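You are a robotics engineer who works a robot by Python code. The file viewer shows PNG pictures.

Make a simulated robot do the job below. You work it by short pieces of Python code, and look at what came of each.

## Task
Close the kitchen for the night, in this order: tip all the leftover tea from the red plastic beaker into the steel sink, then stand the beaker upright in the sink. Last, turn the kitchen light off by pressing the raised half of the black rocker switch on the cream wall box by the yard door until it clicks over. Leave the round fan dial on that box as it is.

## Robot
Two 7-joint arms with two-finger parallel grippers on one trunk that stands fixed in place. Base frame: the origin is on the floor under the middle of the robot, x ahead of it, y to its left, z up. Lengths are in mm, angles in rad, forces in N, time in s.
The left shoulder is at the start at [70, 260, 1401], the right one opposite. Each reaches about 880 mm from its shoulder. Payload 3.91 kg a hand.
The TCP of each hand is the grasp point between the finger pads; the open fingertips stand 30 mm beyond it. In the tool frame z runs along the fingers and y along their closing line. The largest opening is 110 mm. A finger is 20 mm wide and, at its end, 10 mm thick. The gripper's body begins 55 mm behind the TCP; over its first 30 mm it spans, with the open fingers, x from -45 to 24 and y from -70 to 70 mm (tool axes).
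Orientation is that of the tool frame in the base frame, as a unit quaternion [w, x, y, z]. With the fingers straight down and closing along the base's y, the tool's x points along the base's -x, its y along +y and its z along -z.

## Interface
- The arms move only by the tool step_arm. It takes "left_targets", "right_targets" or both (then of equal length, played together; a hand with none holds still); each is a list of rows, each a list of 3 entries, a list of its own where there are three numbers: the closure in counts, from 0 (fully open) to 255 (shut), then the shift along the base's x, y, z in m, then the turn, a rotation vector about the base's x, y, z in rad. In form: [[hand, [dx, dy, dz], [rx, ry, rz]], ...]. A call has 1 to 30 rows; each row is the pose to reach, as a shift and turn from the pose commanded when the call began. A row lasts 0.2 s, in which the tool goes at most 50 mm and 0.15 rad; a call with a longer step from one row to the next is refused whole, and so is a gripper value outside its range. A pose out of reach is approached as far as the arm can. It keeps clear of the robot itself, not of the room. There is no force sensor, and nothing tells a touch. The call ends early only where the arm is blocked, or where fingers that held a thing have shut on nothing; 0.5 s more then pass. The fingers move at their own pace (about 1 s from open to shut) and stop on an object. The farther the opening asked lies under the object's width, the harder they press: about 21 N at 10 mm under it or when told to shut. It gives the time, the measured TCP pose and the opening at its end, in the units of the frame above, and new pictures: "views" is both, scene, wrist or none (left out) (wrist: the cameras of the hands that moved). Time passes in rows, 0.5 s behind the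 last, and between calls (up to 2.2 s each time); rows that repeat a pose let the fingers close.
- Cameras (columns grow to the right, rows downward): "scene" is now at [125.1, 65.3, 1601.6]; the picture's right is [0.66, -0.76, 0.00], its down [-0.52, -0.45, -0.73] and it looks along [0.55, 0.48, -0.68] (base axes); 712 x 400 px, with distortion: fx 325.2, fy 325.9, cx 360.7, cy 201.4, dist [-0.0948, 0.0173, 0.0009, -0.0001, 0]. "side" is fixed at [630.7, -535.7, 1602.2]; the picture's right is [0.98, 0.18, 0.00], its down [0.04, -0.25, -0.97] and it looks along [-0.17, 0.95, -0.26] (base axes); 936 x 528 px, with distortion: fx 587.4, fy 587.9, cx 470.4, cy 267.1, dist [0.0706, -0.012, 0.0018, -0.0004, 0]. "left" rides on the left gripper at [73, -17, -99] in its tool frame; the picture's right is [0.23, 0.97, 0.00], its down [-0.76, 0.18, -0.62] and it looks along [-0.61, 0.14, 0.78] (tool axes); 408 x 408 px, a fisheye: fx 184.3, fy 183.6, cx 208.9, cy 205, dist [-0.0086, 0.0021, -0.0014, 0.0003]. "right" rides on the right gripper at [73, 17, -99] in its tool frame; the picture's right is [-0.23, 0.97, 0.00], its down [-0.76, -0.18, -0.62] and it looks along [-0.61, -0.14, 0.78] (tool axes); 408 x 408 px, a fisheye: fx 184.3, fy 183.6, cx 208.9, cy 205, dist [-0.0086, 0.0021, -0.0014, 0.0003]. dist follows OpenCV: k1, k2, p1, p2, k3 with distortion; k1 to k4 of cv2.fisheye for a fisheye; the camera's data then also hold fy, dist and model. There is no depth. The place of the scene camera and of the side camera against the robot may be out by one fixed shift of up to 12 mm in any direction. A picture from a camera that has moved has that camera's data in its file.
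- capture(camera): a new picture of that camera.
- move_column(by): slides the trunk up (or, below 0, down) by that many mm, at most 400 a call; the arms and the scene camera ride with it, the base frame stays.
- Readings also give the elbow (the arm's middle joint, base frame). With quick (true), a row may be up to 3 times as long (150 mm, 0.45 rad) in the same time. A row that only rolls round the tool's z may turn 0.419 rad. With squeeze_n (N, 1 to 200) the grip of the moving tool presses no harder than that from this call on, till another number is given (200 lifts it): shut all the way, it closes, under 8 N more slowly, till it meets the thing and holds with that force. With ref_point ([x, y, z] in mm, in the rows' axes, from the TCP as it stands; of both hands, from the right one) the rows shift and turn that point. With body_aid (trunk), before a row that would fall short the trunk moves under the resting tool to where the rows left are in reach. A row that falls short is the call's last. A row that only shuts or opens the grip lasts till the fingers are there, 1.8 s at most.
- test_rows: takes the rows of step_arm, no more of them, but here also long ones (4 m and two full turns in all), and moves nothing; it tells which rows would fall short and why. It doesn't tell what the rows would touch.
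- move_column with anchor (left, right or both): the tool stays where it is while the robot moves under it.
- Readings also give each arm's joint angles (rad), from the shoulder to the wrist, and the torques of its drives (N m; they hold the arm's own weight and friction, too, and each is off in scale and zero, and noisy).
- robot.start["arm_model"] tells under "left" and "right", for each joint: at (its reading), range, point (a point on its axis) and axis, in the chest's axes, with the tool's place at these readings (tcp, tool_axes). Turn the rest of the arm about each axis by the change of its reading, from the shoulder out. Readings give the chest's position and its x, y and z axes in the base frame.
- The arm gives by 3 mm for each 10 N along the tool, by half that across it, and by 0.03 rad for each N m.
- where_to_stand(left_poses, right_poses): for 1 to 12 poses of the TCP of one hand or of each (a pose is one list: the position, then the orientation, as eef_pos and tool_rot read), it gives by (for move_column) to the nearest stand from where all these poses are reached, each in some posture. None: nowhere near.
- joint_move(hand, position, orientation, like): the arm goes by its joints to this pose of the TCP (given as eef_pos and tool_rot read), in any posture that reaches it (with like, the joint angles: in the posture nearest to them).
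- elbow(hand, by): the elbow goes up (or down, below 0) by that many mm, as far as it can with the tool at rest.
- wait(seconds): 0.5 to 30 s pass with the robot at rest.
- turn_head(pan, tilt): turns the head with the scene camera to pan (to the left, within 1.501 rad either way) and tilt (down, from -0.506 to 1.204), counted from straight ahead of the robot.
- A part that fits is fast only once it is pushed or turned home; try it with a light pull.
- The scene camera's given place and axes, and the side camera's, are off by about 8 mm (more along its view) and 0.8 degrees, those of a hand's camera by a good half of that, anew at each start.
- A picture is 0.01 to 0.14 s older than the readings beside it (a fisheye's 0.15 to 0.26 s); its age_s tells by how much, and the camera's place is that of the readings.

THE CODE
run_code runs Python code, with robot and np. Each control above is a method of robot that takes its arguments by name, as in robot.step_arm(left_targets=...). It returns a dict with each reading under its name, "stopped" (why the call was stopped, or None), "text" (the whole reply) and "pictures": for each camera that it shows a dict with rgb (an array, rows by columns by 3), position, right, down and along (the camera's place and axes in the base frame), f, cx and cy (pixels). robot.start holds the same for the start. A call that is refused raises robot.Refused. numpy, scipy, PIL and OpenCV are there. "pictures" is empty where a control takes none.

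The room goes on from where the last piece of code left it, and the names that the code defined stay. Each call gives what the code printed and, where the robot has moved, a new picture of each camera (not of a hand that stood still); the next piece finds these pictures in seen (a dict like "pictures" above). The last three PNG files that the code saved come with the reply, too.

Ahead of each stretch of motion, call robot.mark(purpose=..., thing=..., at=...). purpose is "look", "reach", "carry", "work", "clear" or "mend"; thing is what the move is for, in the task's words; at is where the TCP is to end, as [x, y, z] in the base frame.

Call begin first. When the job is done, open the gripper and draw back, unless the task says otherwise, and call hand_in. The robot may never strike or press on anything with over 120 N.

Request:
begin()

```text
The code runs in /workdir/runs/start0.
time_s: 0.0
left_eef_pos: [294.1, 349.4, 1521.8]
left_tool_rot: [0.0, -0.001, 1.0, 0.0]
left_gripper_width: 110.0
left_joint angles: [0.112, 2.56, 0.592, 2.084, -1.415, 1.164, 2.457]
left_joint torques: [6.72, 5.0, 3.69, -7.25, 0.0, 0.05, 0.03]
left_elbow: [59.1, 452.8, 1725.9]
right_eef_pos: [311.2, 58.0, 1545.5]
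right_tool_rot: [0.0, 0.0, 1.0, -0.001]
right_gripper_width: 110.0
right_joint angles: [2.878, -0.112, -1.847, 1.536, -1.007, 1.307, -2.843]
right_joint torques: [8.19, 8.94, 1.76, -7.15, -0.05, 0.05, 0.03]
right_elbow: [172.0, -189.0, 1757.1]
trunk travel left (down, up): [-911.0, 29.0]
chest position: [-0.2, 0.7, 1400.7]
chest axes: [[1.0, 0.0004, -0.0001], [-0.0004, 1.0, -0.0002], [0.0001, 0.0002, 1.0]]
head pan, tilt: [0.714, 0.752]
at 0 s; pictures: scene, right, left, side
```

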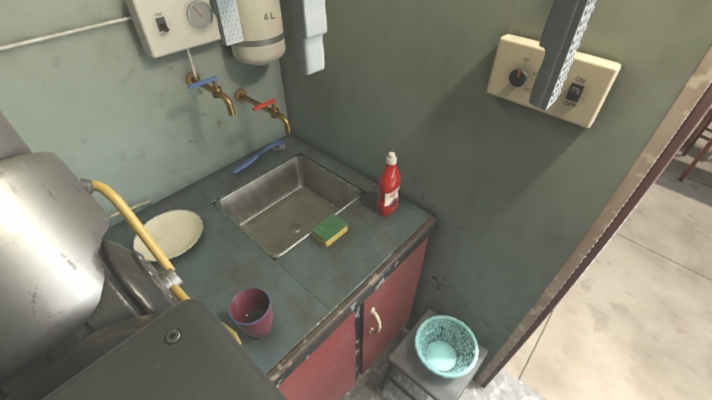

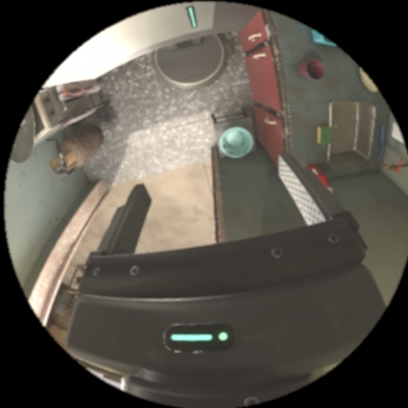

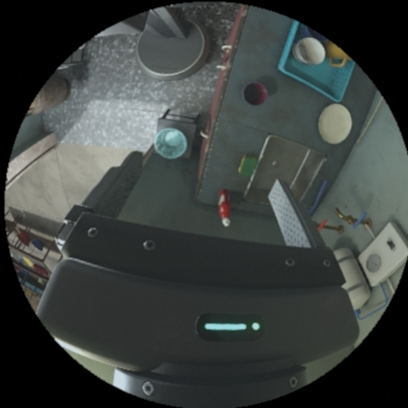

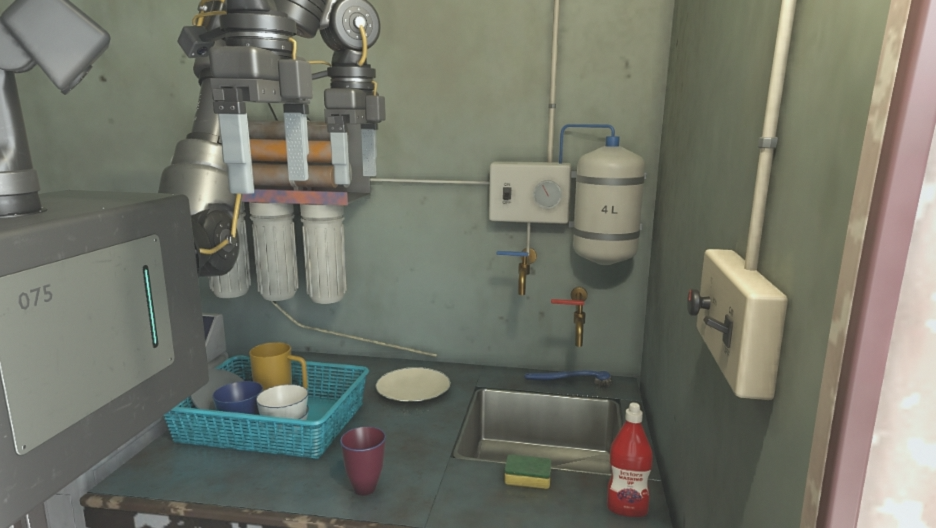

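```python
import cv2, json
from PIL import Image
S=robot.start
print(S.keys())
print(S['text'])
print(json.dumps(S['arm_model'],default=lambda x: np.array(x).tolist()))
for k,p in S['pictures'].items():
    print(k,{a:(b if a!='rgb' else b.shape) for a,b in p.items()})
def save(p,name,box=None,sc=2):
    im=p['rgb'] if isinstance(p,dict) else p
    im=np.array(im,dtype=np.uint8)
    if box is not None:
        im=im[box[1]:box[3],box[0]:box[2]]
    im=cv2.resize(im,None,fx=sc,fy=sc,interpolation=cv2.INTER_CUBIC)
    Image.fromarray(im).save(name)
P0=S['pictures']
save(P0['scene'],'a.png',sc=2.5)
save(P0['side'],'b.png',sc=2)
save(P0['left'],'c.png',sc=3)
```

```text
dict_keys(['stopped', 'text', 'time_s', 'left_eef_pos', 'left_tool_rot', 'left_gripper_width', 'left_joint angles', 'left_joint torques', 'left_elbow', 'right_eef_pos', 'right_tool_rot', 'right_gripper_width', 'right_joint angles', 'right_joint torques', 'right_elbow', 'trunk travel left (down, up)', 'chest position', 'chest axes', 'head pan, tilt', 'pictures', 'arm_model'])
time_s: 0.0
left_eef_pos: [294.1, 349.4, 1521.8]
left_tool_rot: [0.0, -0.001, 1.0, 0.0]
left_gripper_width: 110.0
left_joint angles: [0.112, 2.56, 0.592, 2.084, -1.415, 1.164, 2.457]
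left_joint torques: [6.72, 5.0, 3.69, -7.25, 0.0, 0.05, 0.03]
left_elbow: [59.1, 452.8, 1725.9]
right_eef_pos: [311.2, 58.0, 1545.5]
right_tool_rot: [0.0, 0.0, 1.0, -0.001]
right_gripper_width: 110.0
right_joint angles: [2.878, -0.112, -1.847, 1.536, -1.007, 1.307, -2.843]
right_joint torques: [8.19, 8.94, 1.76, -7.15, -0.05, 0.05, 0.03]
right_elbow: [172.0, -189.0, 1757.1]
trunk travel left (down, up): [-911.0, 29.0]
chest position: [-0.2, 0.7, 1400.7]
chest axes: [[1.0, 0.0004, -0.0001], [-0.0004, 1.0, -0.0002], [0.0001, 0.0002, 1.0]]
head pan, tilt: [0.714, 0.752]
{"left": {"at": [0.11205, 2.56005, 0.59114, 2.08322, -1.41546, 1.16396, 2.45725], "range": [[-1.15192, 2.96706], [-0.40143, 2.56563], [-2.56563, 2.56563], [0.03491, 2.51327], [-1.46608, 1.46608], [-2.00713, 2.00713], [-3.00197, 3.00197]], "point": [[69.9, 187.5, 0.1], [69.9, 259.9, 0.1], [59.3, 322.2, 94.4], [59.0, 453.3, 326.7], [239.1, 304.4, 341.0], [294.3, 349.4, 310.3], [294.3, 349.4, 255.3]], "axis": [[0.0, -1.0, -0.0002], [0.9937, 0.0, 0.112], [0.0936, -0.5492, -0.8304], [0.6048, 0.6939, -0.3908], [-0.3062, -0.2504, -0.9185], [-0.6327, 0.7744, -0.0002], [-0.0003, 0.0, 1.0]], "slides": [false, false, false, false, false, false, false], "tcp": [294.3, 349.4, 120.3], "tool_axes": [[-1.0, -0.0007, -0.0003], [-0.0007, 1.0, 0.0], [0.0003, 0.0, -1.0]]}, "right": {"at": [2.87892, -0.11135, -1.84673, 1.53519, -1.00671, 1.30673, -2.84297], "range": [[-1.15192, 2.96706], [-0.40143, 2.56563], [-2.56563, 2.56563], [0.03491, 2.51327], [-1.46608, 1.46608], [-2.00713, 2.00713], [-3.00197, 3.00197]], "point": [[69.9, -188.0, 0.0], [69.9, -260.4, 0.0], [99.2, -247.8, 109.0], [174.8, -188.8, 357.8], [239.3, 36.3, 355.4], [310.8, 58.3, 335.1], [310.8, 58.3, 280.1]], "axis": [[0.0, -1.0, -0.0002], [0.9657, 0.0, -0.2596],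 [0.258, 0.1109, 0.9597], [-0.937, 0.2707, 0.2206], [0.2495, 0.0768, 0.9653], [-0.2944, 0.9557, 0.0001], [-0.0001, 0.0, -1.0]], "slides": [false, false, false, false, false, false, false], "tcp": [310.8, 58.3, 145.1], "tool_axes": [[-1.0, -0.0003, 0.0001], [-0.0003, 1.0, 0.0], [-0.0001, 0.0, -1.0]]}}
scene {'position': array([ 125.1,   65.3, 1601.6]), 'right': array([ 6.555e-01, -7.552e-01,  1.000e-04]), 'down': array([-0.516 , -0.448 , -0.7301]), 'along': array([ 0.5514,  0.4786, -0.6833]), 'f': 325.2, 'cx': 360.7, 'cy': 201.4, 'fy': 325.9, 'dist': array([-0.0948,  0.0173,  0.0009, -0.0001,  0.    ]), 'model': 'radial', 'age_s': 0.103, 'rgb': (400, 712, 3)}
right {'position': array([ 237.7,   76.9, 1644. ]), 'right': array([ 2.273e-01,  9.738e-01, -4.000e-04]), 'down': array([ 0.7617, -0.1776,  0.6231]), 'along': array([ 0.6067, -0.1419, -0.7822]), 'f': 184.3, 'cx': 208.9, 'cy': 205.0, 'fy': 183.6, 'dist': array([-0.0086,  0.0021, -0.0014,  0.0003]), 'model': 'fisheye', 'age_s': 0.227, 'rgb': (408, 408, 3)}
left {'position': array([ 222.3,  332.3, 1616.7]), 'right': array([-0.228 ,  0.9737, -0.0023]), 'down': array([0.7608, 0.1796, 0.6235]), 'along': array([ 0.6076,  0.1405, -0.7817]), 'f': 184.3, 'cx': 208.9, 'cy': 205.0, 'fy': 183.6, 'dist': array([-0.0086,  0.0021, -0.0014,  0.0003]), 'model': 'fisheye', 'age_s': 0.164, 'rgb': (408, 408, 3)}
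side {'position': array([ 630.7, -535.7, 1602.2]), 'right': array([0.9844, 0.1758, 0.    ]), 'down': array([ 0.0449, -0.2517, -0.9667]), 'along': array([-0.1699,  0.9517, -0.2557]), 'f': 587.4, 'cx': 470.4, 'cy': 267.1, 'fy': 587.9, 'dist': array([ 0.0706, -0.012 ,  0.0018, -0.0004,  0.    ]), 'model': 'radial', 'age_s': 0.112, 'rgb': (528, 936, 3)}
at 0 s; pictures: a.png, b.png, c.png
```

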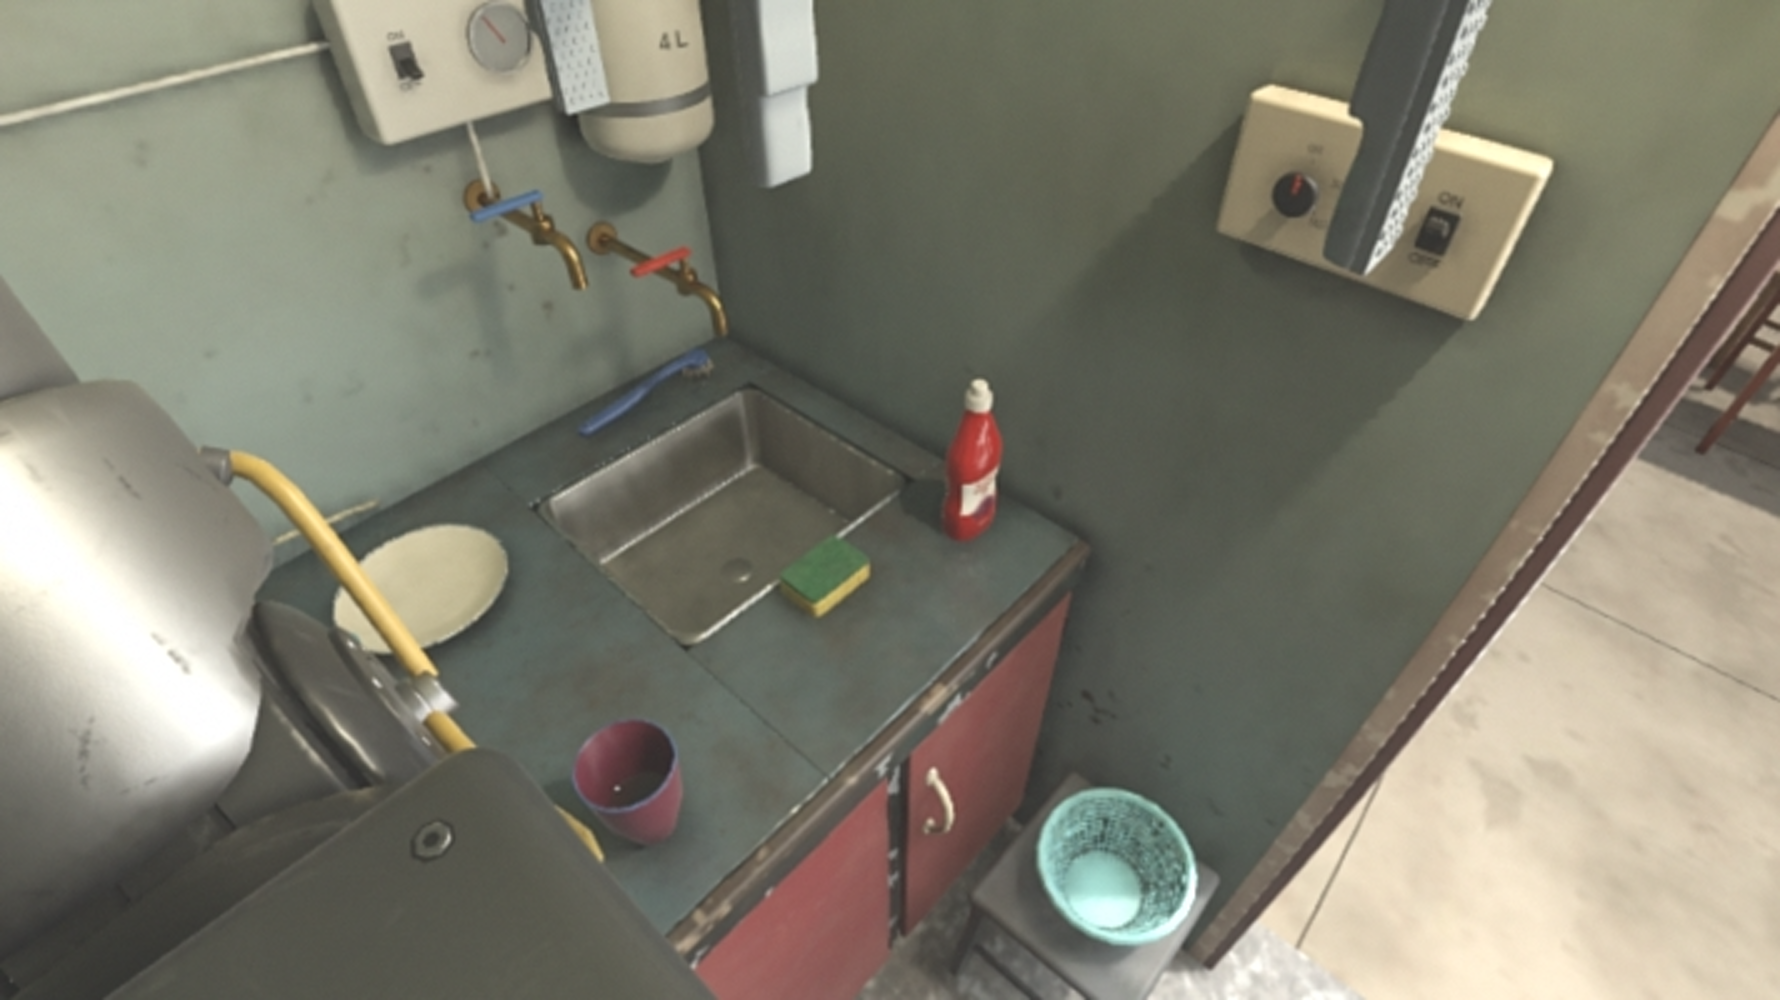

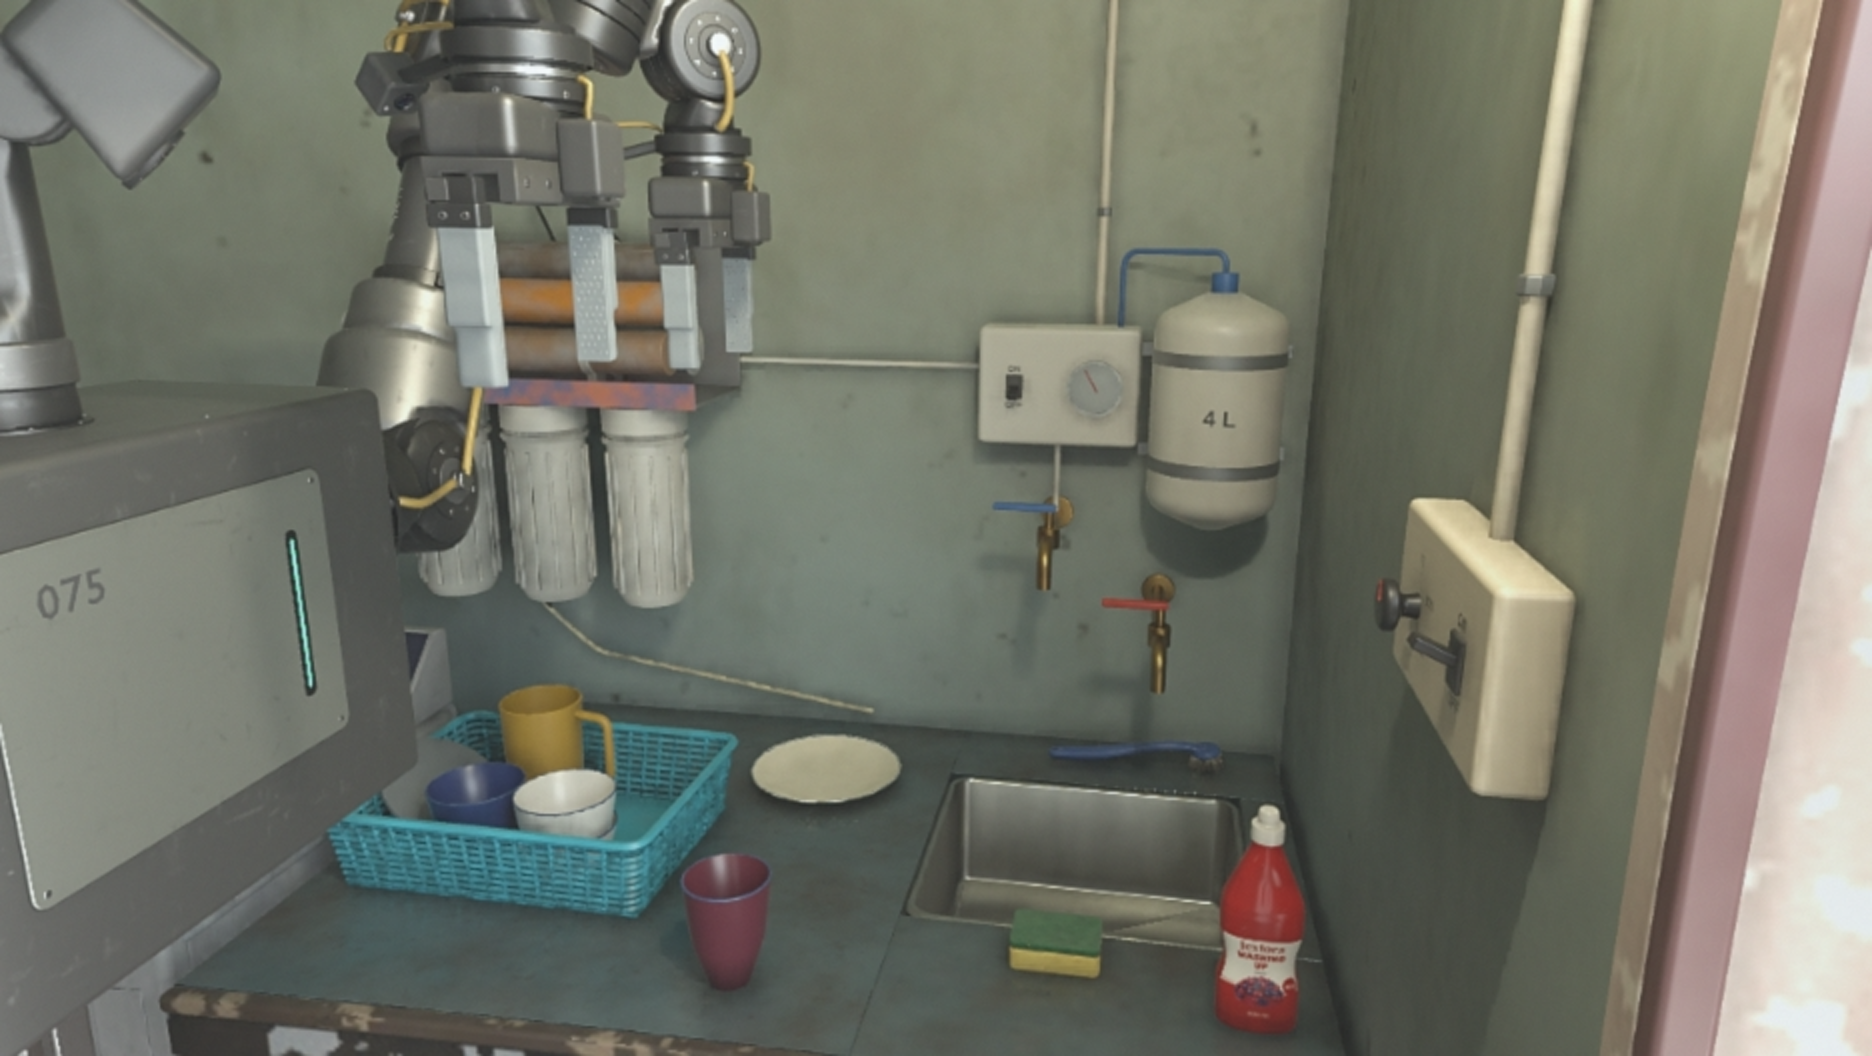

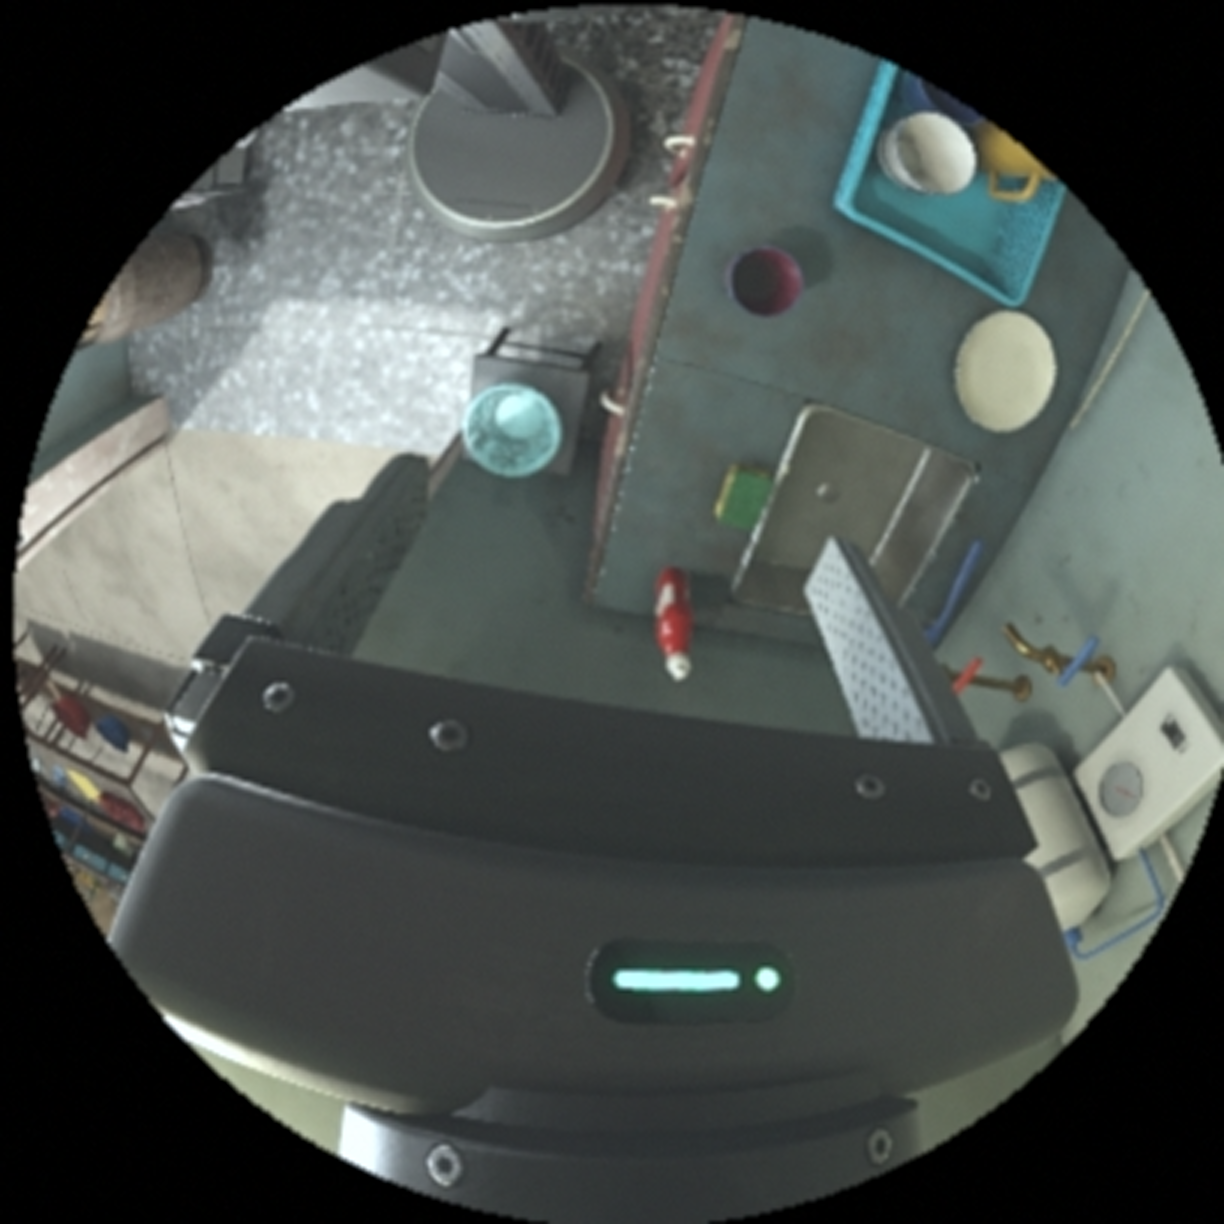

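```python
from scipy.spatial.transform import Rotation as Rot
def K(p): return np.array([[p['f'],0,p['cx']],[0,p['fy'],p['cy']],[0,0,1.]])
def Rc(p):
    M=np.array([p['right'],p['down'],p['along']]).T
    u,s,vt=np.linalg.svd(M); return u@vt
def ray(p,uv):
    pts=np.array(uv,float).reshape(1,1,2)
    if p['model']=='fisheye': n=cv2.fisheye.undistortPoints(pts,K(p),np.array(p['dist'],float).reshape(4,1))[0,0]
    else: n=cv2.undistortPointsIter(pts,K(p),np.array(p['dist'],float),None,None,(3,100,1e-9))[0,0]
    d=Rc(p)@np.array([n[0],n[1],1.]); return np.array(p['position'],float),d/np.linalg.norm(d)
def proj(p,X):
    X=np.atleast_2d(np.array(X,float)); c=(X-np.array(p['position']))@Rc(p)
    if p['model']=='fisheye':
        r=np.hypot(c[:,0],c[:,1]); th=np.arctan2(r,c[:,2]); k=p['dist']
        td=th*(1+k[0]*th**2+k[1]*th**4+k[2]*th**6+k[3]*th**8)
        return np.stack([p['f']*td*c[:,0]/r+p['cx'],p['fy']*td*c[:,1]/r+p['cy']],1)
    uv,_=cv2.projectPoints(c.reshape(-1,1,3),np.zeros(3),np.zeros(3),K(p),np.array(p['dist'],float))
    return uv.reshape(-1,2)
def tri(*obs):
    A=np.zeros((3,3));b=np.zeros(3);rs=[ray(p,uv) for p,uv in obs]
    for o,d in rs:
        M=np.eye(3)-np.outer(d,d);A+=M;b+=M@o
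    X=np.linalg.solve(A,b)
    return X.round(1),[round(float(np.linalg.norm(np.cross(X-o,d))),1) for o,d in rs]
def onz(p,uv,z,ax=2):
    o,d=ray(p,uv); return (o+d*(z-o[ax])/d[ax]).round(1)
def zoom(p,name,box,sc=6,pts=None,grid=10,gain=1.0):
    im=np.array(p['rgb'],dtype=np.uint8)[box[1]:box[3],box[0]:box[2]]
    if gain!=1: im=(255*(im/255.)**(1/gain)).astype(np.uint8)
    im=cv2.resize(im,None,fx=sc,fy=sc,interpolation=cv2.INTER_CUBIC).copy()
    for u in range((box[0]//grid+1)*grid,box[2],grid):
        x=int((u-box[0]+.5)*sc); cv2.line(im,(x,0),(x,8),(255,255,0),1); cv2.putText(im,str(u),(x-12,20),0,.38,(255,255,0),1)
    for v in range((box[1]//grid+1)*grid,box[3],grid):
        y=int((v-box[1]+.5)*sc); cv2.line(im,(0,y),(8,y),(255,255,0),1); cv2.putText(im,str(v),(10,y+4),0,.38,(255,255,0),1)
    if pts is not None:
        for u,v in proj(p,pts):
            if np.isfinite(u) and abs(u)<5000 and abs(v)<5000:
                cv2.circle(im,(int((u-box[0]+.5)*sc),int((v-box[1]+.5)*sc)),1,(0,255,0),-1)
    if name: Image.fromarray(im).save(name)
    return im
zoom(P0['side'],'a.png',(670,235,800,410),7)
zoom(P0['scene'],'b.png',(480,25,630,135),9)
zoom(P0['right'],'c.png',(0,0,408,408),3,grid=20)
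```

```text
at 0 s; pictures: a.png, b.png, c.png
```

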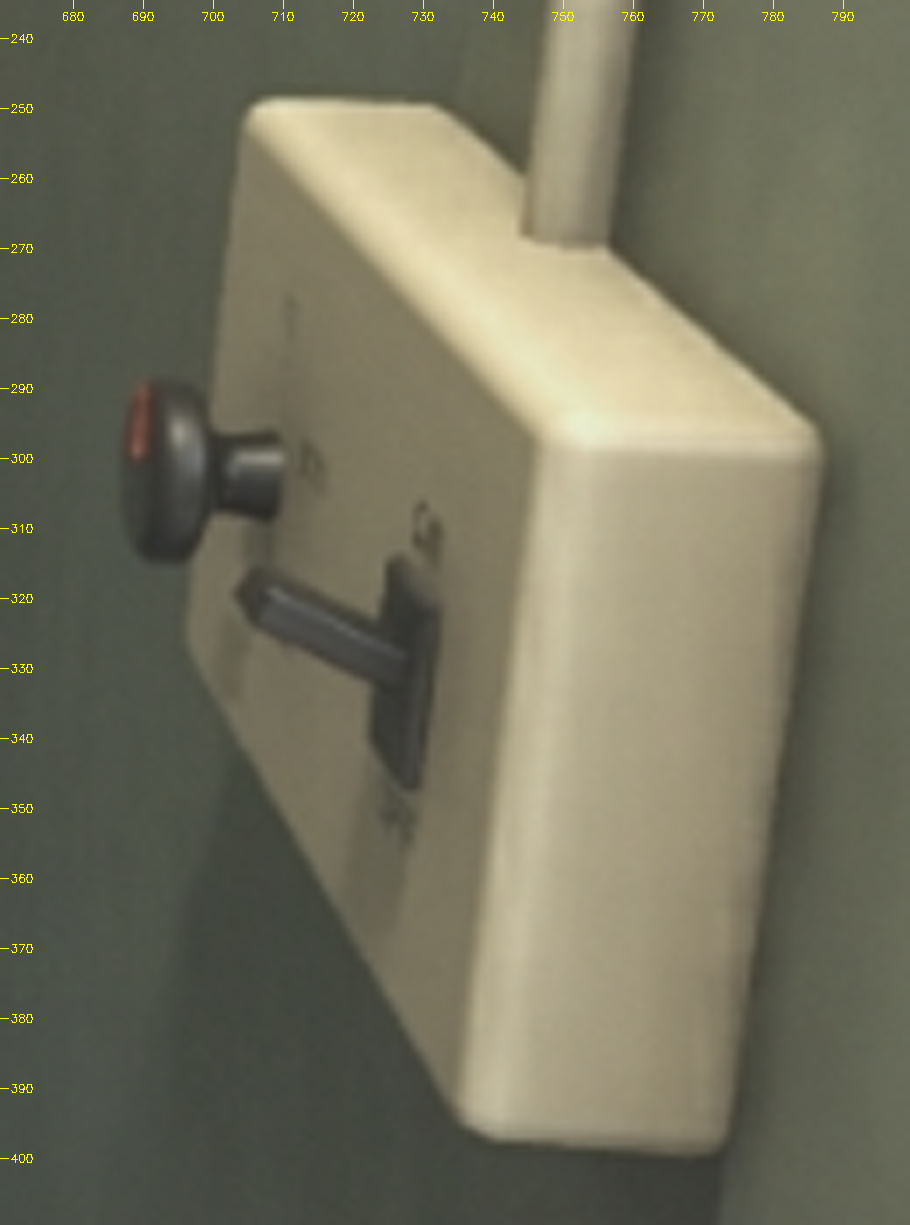

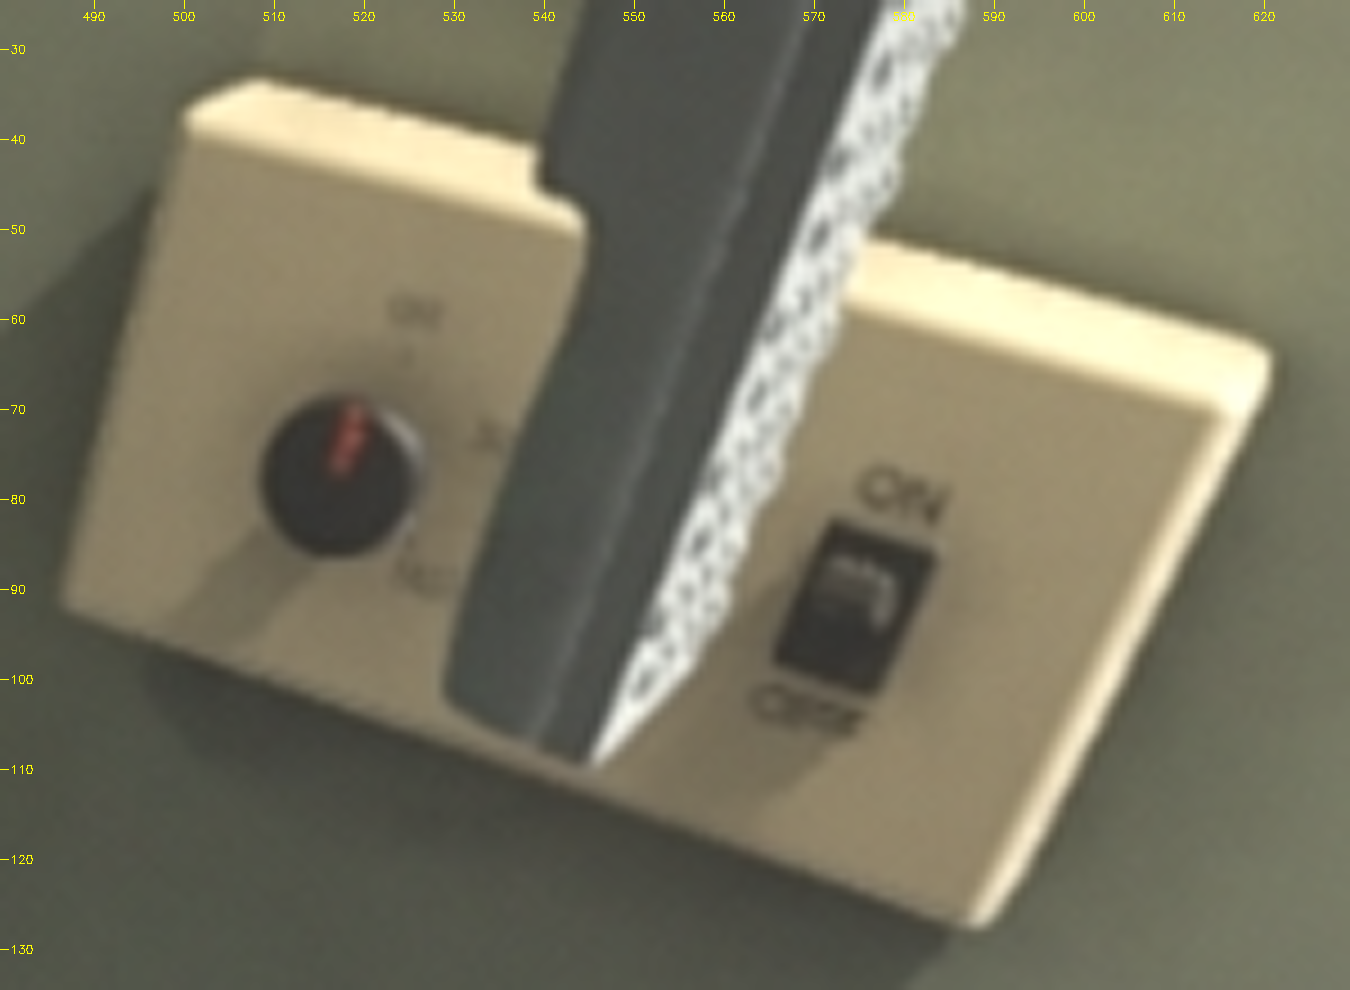

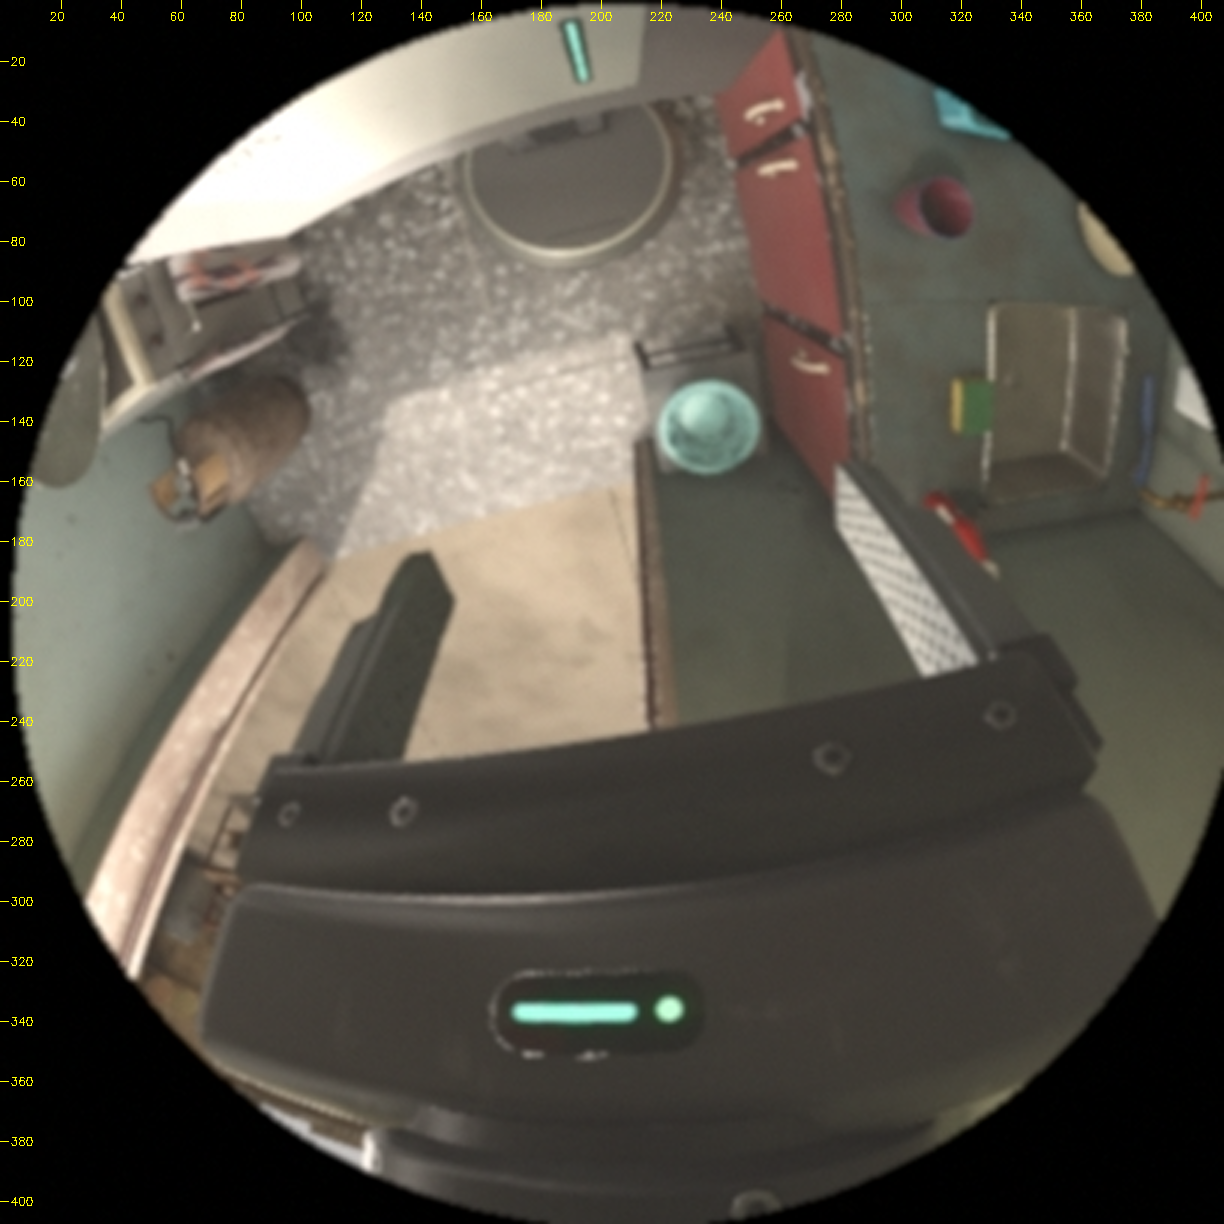

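```python
zoom(P0['side'],'a.png',(320,360,680,528),5,grid=20,gain=1.3)
zoom(P0['scene'],'b.png',(200,130,450,350),6,grid=20,gain=1.3)
zoom(P0['left'],'c.png',(190,60,380,250),7,grid=10,gain=1.3)
```

```text
at 0 s; pictures: a.png, b.png, c.png
```

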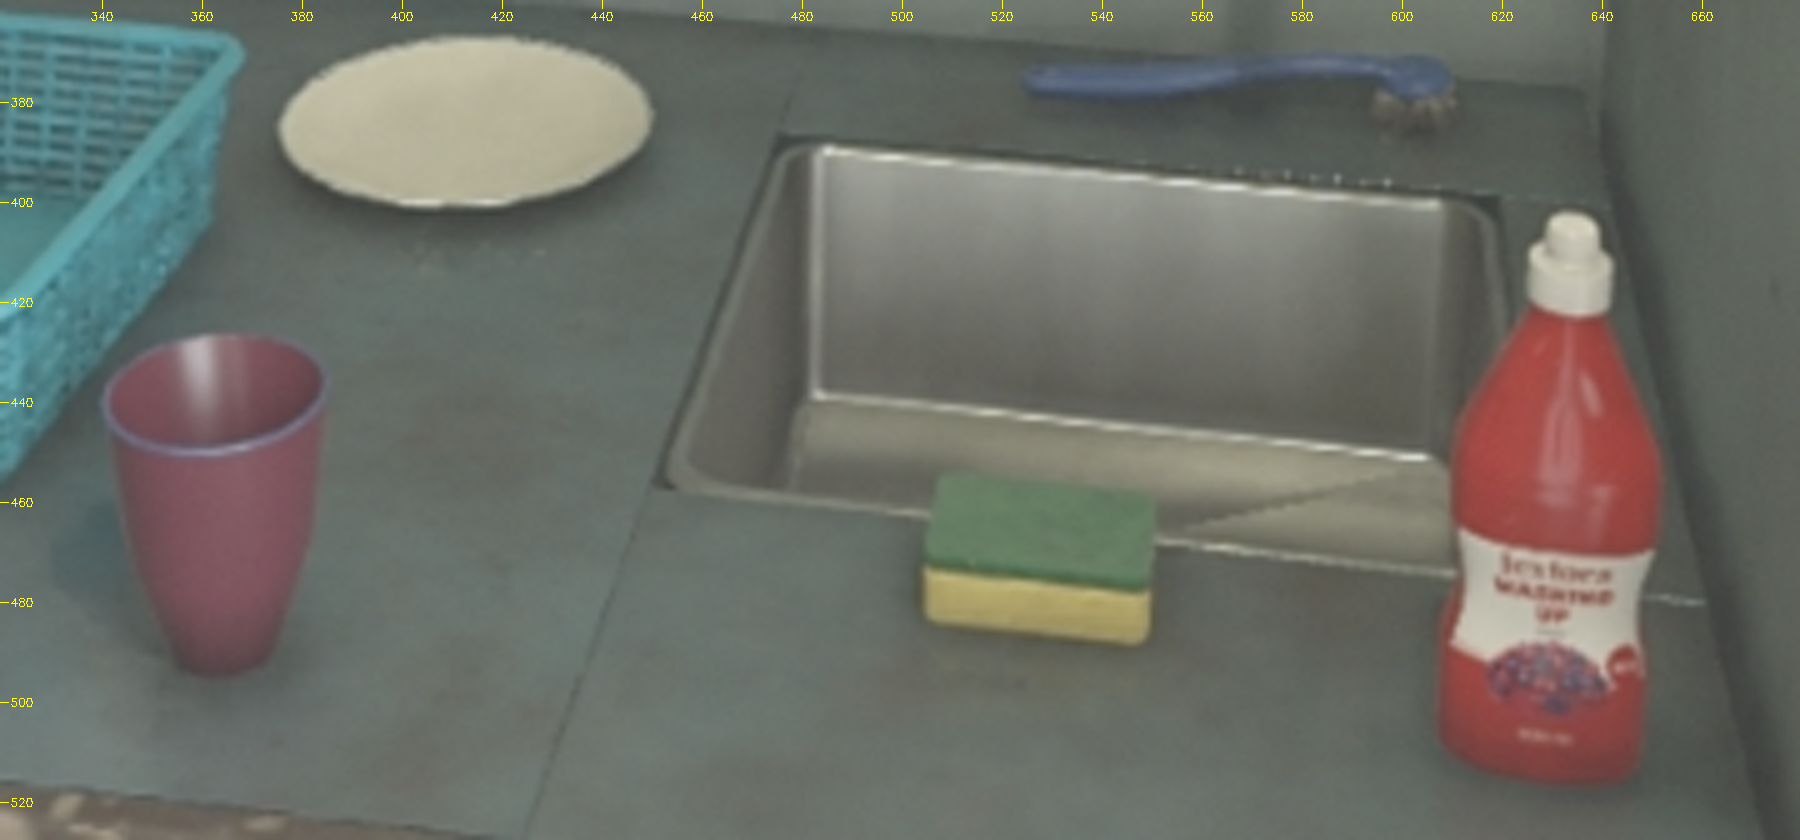

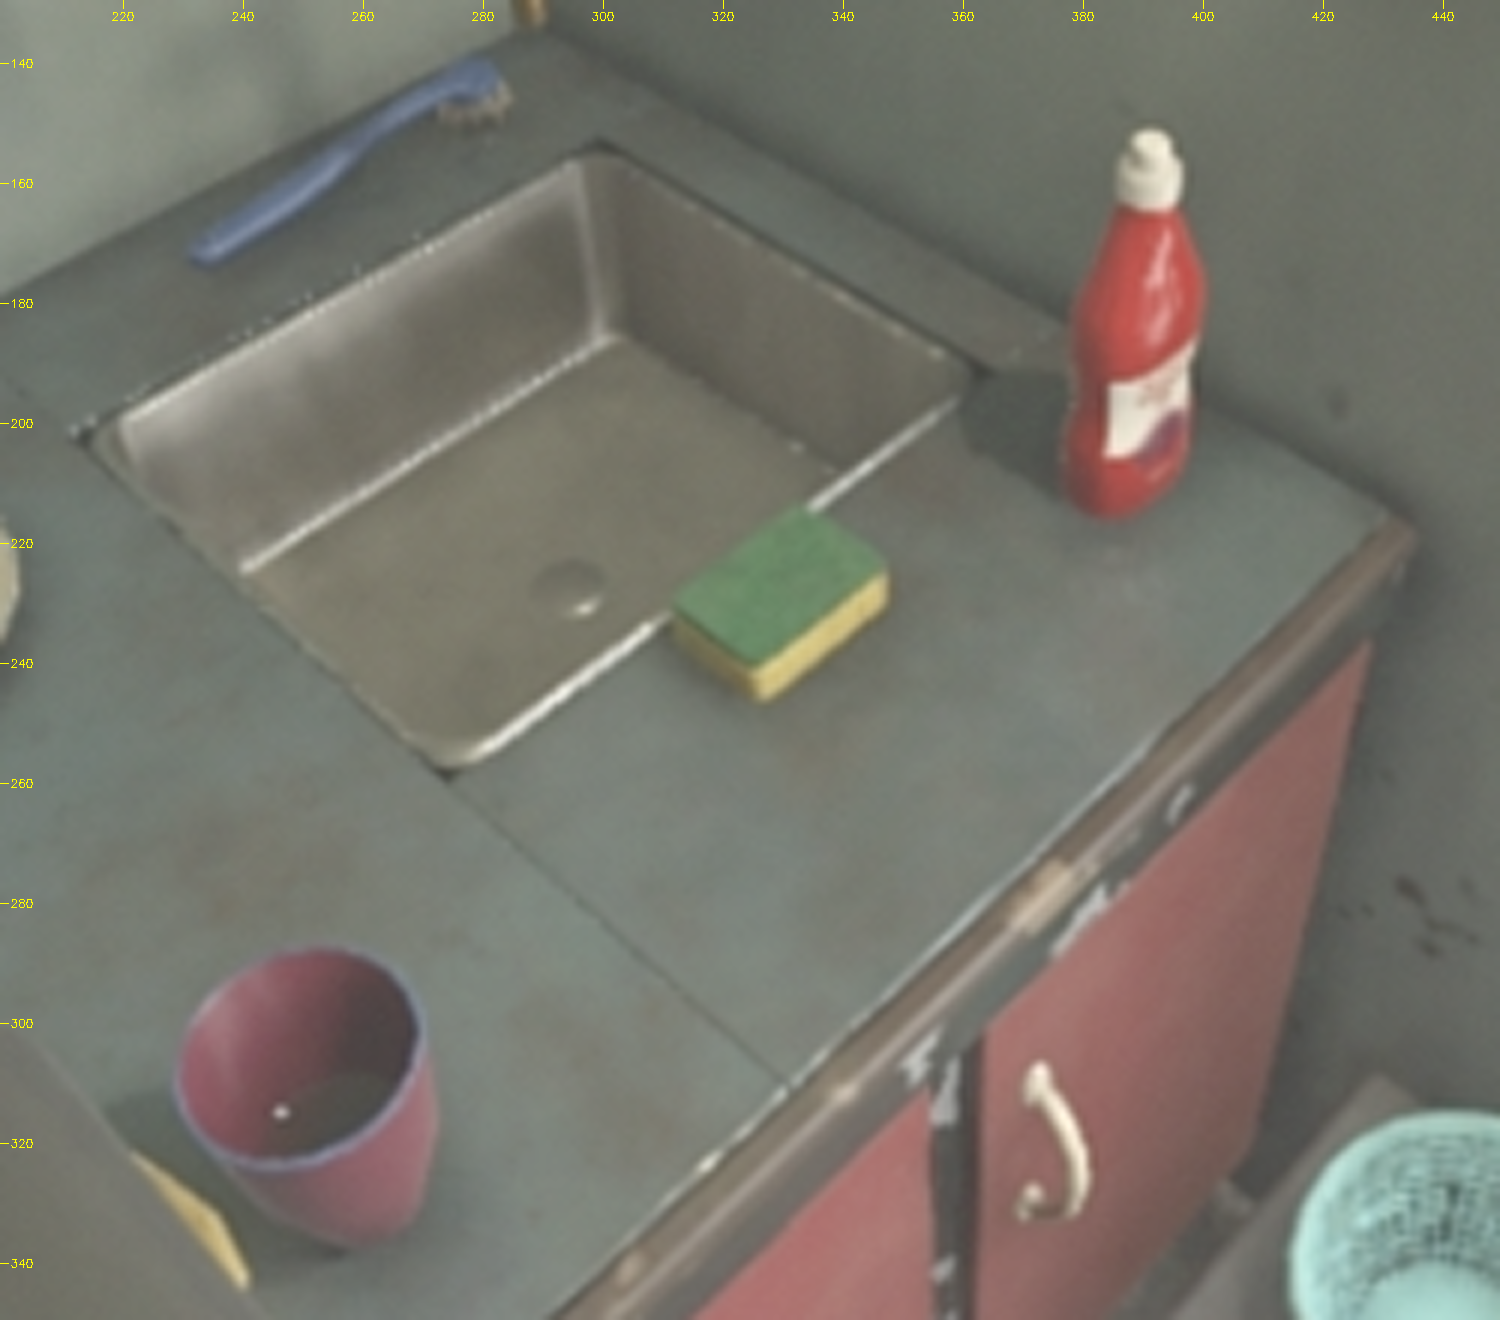

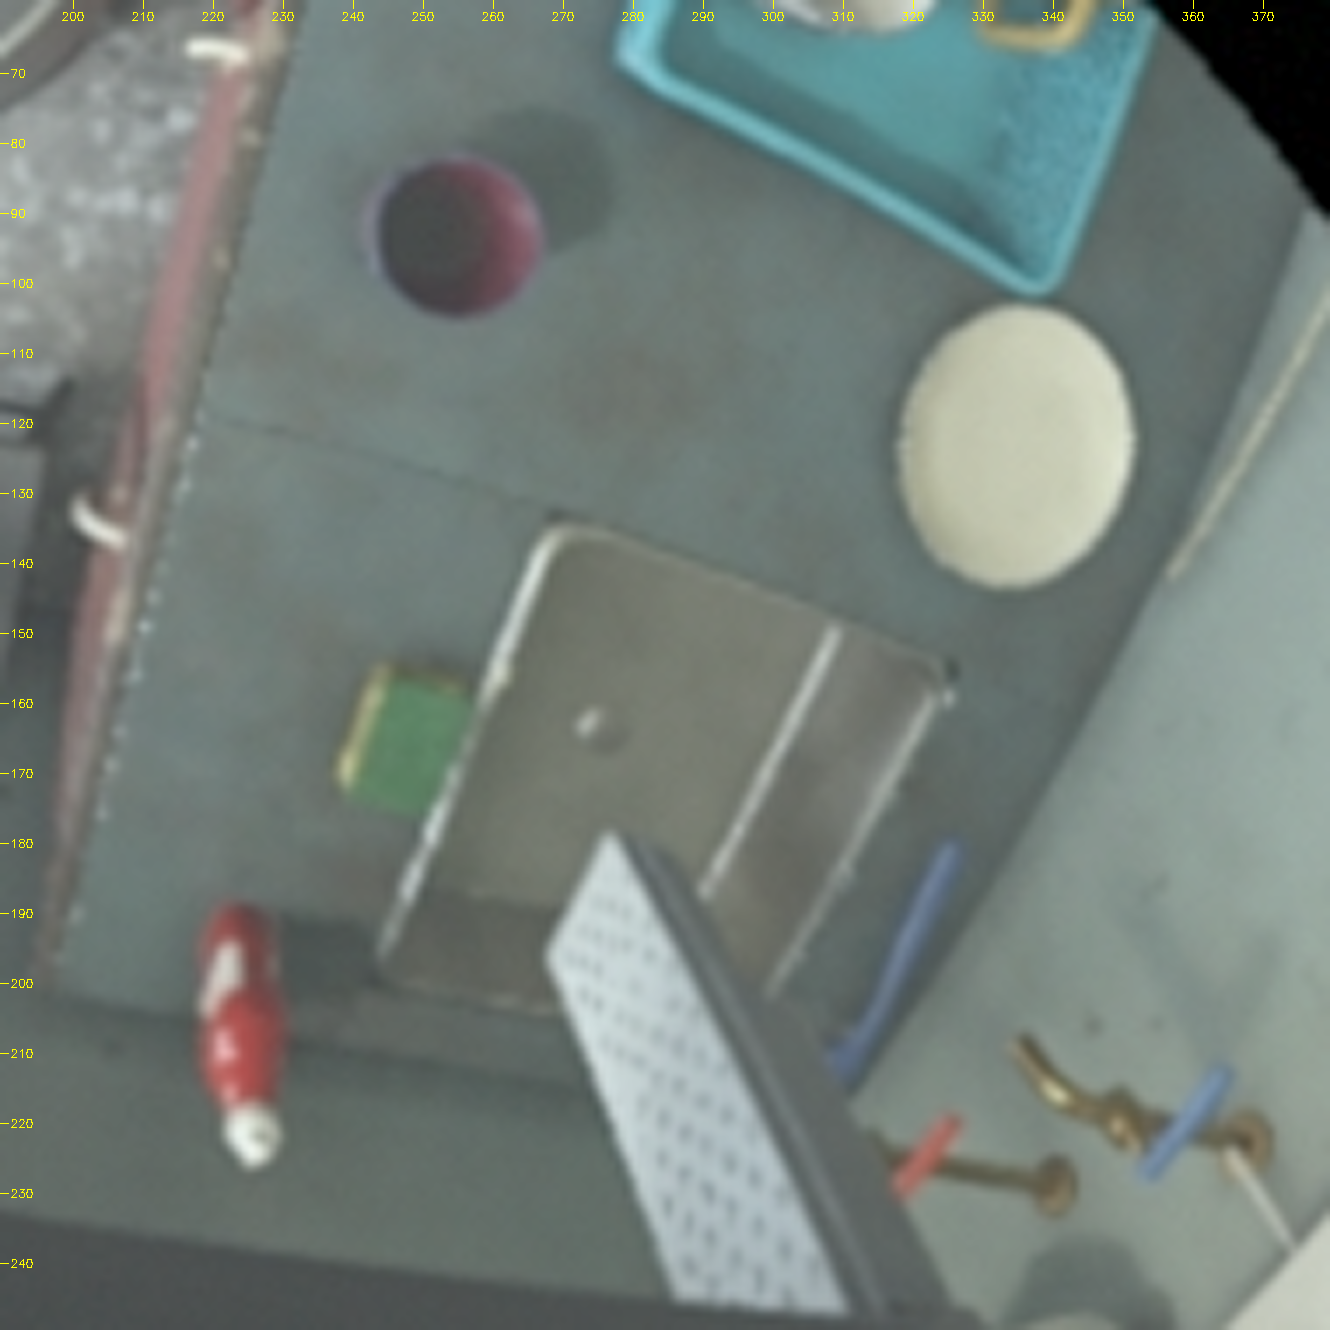

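```python
sc,sd,L,Rr=P0['scene'],P0['side'],P0['left'],P0['right']
pts={
'sinkFL':[(sc,(274,259.5)),(sd,(450.3,457.3)),(L,(268,132.5)),(Rr,(329,100.5))],
'sinkBL':[(sc,(211.5,202)),(sd,(475.3,386.2)),(L,(326.5,154.5))],
'sinkBR':[(sc,(299.5,152.5)),(sd,(620,398.5))],
'sinkFR':[(sc,(364.5,191.5)),(L,(242.5,200))],
'beakertop':[(sc,(249.6,305.7)),(sd,(362.7,438.5)),(L,(254.5,93.5)),(Rr,(315,68.5))],
'bottletop':[(sc,(391.3,152.8)),(sd,(634.3,403.5)),(L,(226,223.5))],
'spongeFL':[(sc,(326.5,246.3)),(sd,(504.6,484)),(L,(243.3,154.2))],
'drain':[(sc,(294.3,227.5)),(L,(275.3,163.8)),(Rr,(336,126))],
'tap1':[(sc,(232,114.5)),(sd,(521.7,294)),(L,(335,208.5))],
'tap2':[(sc,(288.3,133.5)),(sd,(579,345.5))],
'tap1wall':[(sc,(192,79)),(sd,(529,255.5)),(L,(367.5,222.5))],
'tap2wall':[(sc,(240.3,95)),(sd,(579,294)),(L,(340,229))],
'tap1handle':[(sc,(189,86.3)),(sd,(497,253)),(L,(364.7,212.3))],
'tap2handle':[(sc,(253,108.3)),(sd,(551.5,301)),(L,(326.3,219.3))],
'dial':[(sc,(517.3,77)),(sd,(689.3,300))],
'lever':[(sc,(573.5,89.5)),(sd,(705,319))],
'boxBR':[(sc,(587,127)),(sd,(735,394))],
'boxBL':[(sc,(486.5,92)),(sd,(696.3,327))],
'boxTL':[(sc,(500.5,38.5)),(sd,(704.5,251.5))],
'boxTR':[(sc,(615,70.5)),(sd,(746.5,297))],
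'plateBR':[(sc,(576.8,102)),(sd,(727.8,347.5))],
'plateTL':[(sc,(572,82.5)),(sd,(725,314))],
'floorBR':[(sc,(301,186)),(sd,(606,451))],
'plate':[(sd,(413,384)),(L,(334.7,123.4))],
}
for k,v in pts.items(): print(k,*tri(*v))
```

```text
sinkFL [376.3 626.4 842.8] [11.4, 0.8, 10.1, 3.0]
sinkBL [375.6 969.3 854.3] [14.7, 3.6, 15.1]
sinkBR [771.8 948.1 864. ] [3.0, 3.0]
sinkFR [786.1 641.8 817.5] [18.2, 18.2]
beakertop [224.9 487.9 956.4] [9.9, 0.3, 5.6, 4.6]
bottletop [ 755.3  518.1 1062.9] [17.4, 4.9, 18.9]
spongeFL [510.6 550.2 843. ] [12.8, 0.7, 12.3]
drain [562.4 785.1 703.4] [15.5, 12.9, 11.4]
tap1 [ 505.2  904.4 1150.8] [14.7, 2.1, 16.4]
tap2 [ 656.4  835.2 1050.2] [1.8, 1.8]
tap1wall [ 503.7 1115.7 1202.1] [17.3, 3.9, 20.4]
tap2wall [ 651.8 1116.1 1093.5] [18.7, 2.2, 20.5]
tap1handle [ 432.6  959.2 1245.3] [15.4, 3.8, 16.8]
tap2handle [ 581.5  920.7 1132.2] [18.4, 1.9, 19.2]
dial [ 781.   234.1 1364.1] [0.8, 0.8]
lever [ 779.1  131.4 1373.6] [1.7, 1.7]
boxBR [ 805.4   85.5 1306.2] [2.9, 2.9]
boxBL [ 805.3  294.5 1306.1] [1.1, 1.1]
boxTL [ 806.   293.4 1416.9] [0.3, 0.3]
boxTR [ 805.6   84.3 1415.7] [1.9, 1.9]
plateBR [ 802.7  119.9 1345.6] [2.1, 2.1]
plateTL [ 801.5  140.8 1377.4] [2.1, 2.1]
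floorBR [743.2 934.  714.7] [4.1, 4.1]
plate [199.1 936.7 856.2] [4.3, 4.3]
at 0 s; pictures: none, as the robot has not moved
```

```python
def Rq(q): return Rot.from_quat([q[1],q[2],q[3],q[0]]).as_matrix()
def qR(R):
    q=Rot.from_matrix(R).as_quat(); return [float(q[3]),float(q[0]),float(q[1]),float(q[2])]
def tips(st,h):
    w=st[h+'_gripper_width']/2; R=Rq(st[h+'_tool_rot']); p=np.array(st[h+'_eef_pos'])
    return np.array([p+R@np.array([x,s*(w+t),30]) for s in(-1,1) for t in (0,10) for x in(-10,10)])
T=np.vstack([tips(S,'left'),tips(S,'right')])
zoom(sd,'a.png',(200,80,400,210),8,pts=T)
a=zoom(sc,None,(200,0,340,120),7,pts=T); b=zoom(sc,None,(500,0,610,120),7,pts=T)
Image.fromarray(np.hstack([a,b])).save('b.png')
a=zoom(L,None,(70,130,340,260),6,pts=T[:8]); b=zoom(Rr,None,(70,130,340,260),6,pts=T[8:])
Image.fromarray(np.vstack([a,b])).save('c.png')
print(T.round(1)); print(proj(sd,T).round(1)); print(proj(sc,T).round(1))
```

```text
[[ 304.2  294.4 1491.8]
 [ 284.2  294.4 1491.8]
 [ 304.2  284.4 1491.8]
 [ 284.2  284.4 1491.8]
 [ 304.   404.4 1491.8]
 [ 284.   404.4 1491.8]
 [ 304.   414.4 1491.8]
 [ 284.   414.4 1491.8]
 [ 321.2    2.9 1515.6]
 [ 301.2    2.9 1515.6]
 [ 321.2   -7.1 1515.6]
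 [ 301.2   -7.1 1515.6]
 [ 321.2  112.9 1515.4]
 [ 301.2  112.9 1515.4]
 [ 321.2  122.9 1515.4]
 [ 301.2  122.9 1515.4]]
[[352.  188.2]
 [339.1 187.9]
 [349.5 189.1]
 [336.4 188.7]
 [376.2 180. ]
 [364.7 179.7]
 [378.2 179.4]
 [366.7 179.1]
 [258.3 200.8]
 [239.4 200.2]
 [253.  202.2]
 [233.7 201.6]
 [307.5 187.5]
 [291.4 187. ]
 [311.3 186.5]
 [295.3 186. ]]
[[298.1  71.9]
 [280.3  78.9]
 [305.6  74.6]
 [287.7  81.8]
 [231.2  48.2]
 [214.6  53.4]
 [226.3  46.5]
 [209.8  51.6]
 [731.7 179.7]
 [733.9 201.5]
 [757.7 188.9]
 [762.2 212.2]
 [514.4 102.3]
 [501.5 114. ]
 [498.8  97.2]
 [485.2 108.2]]
at 0 s; pictures: a.png, b.png, c.png
```

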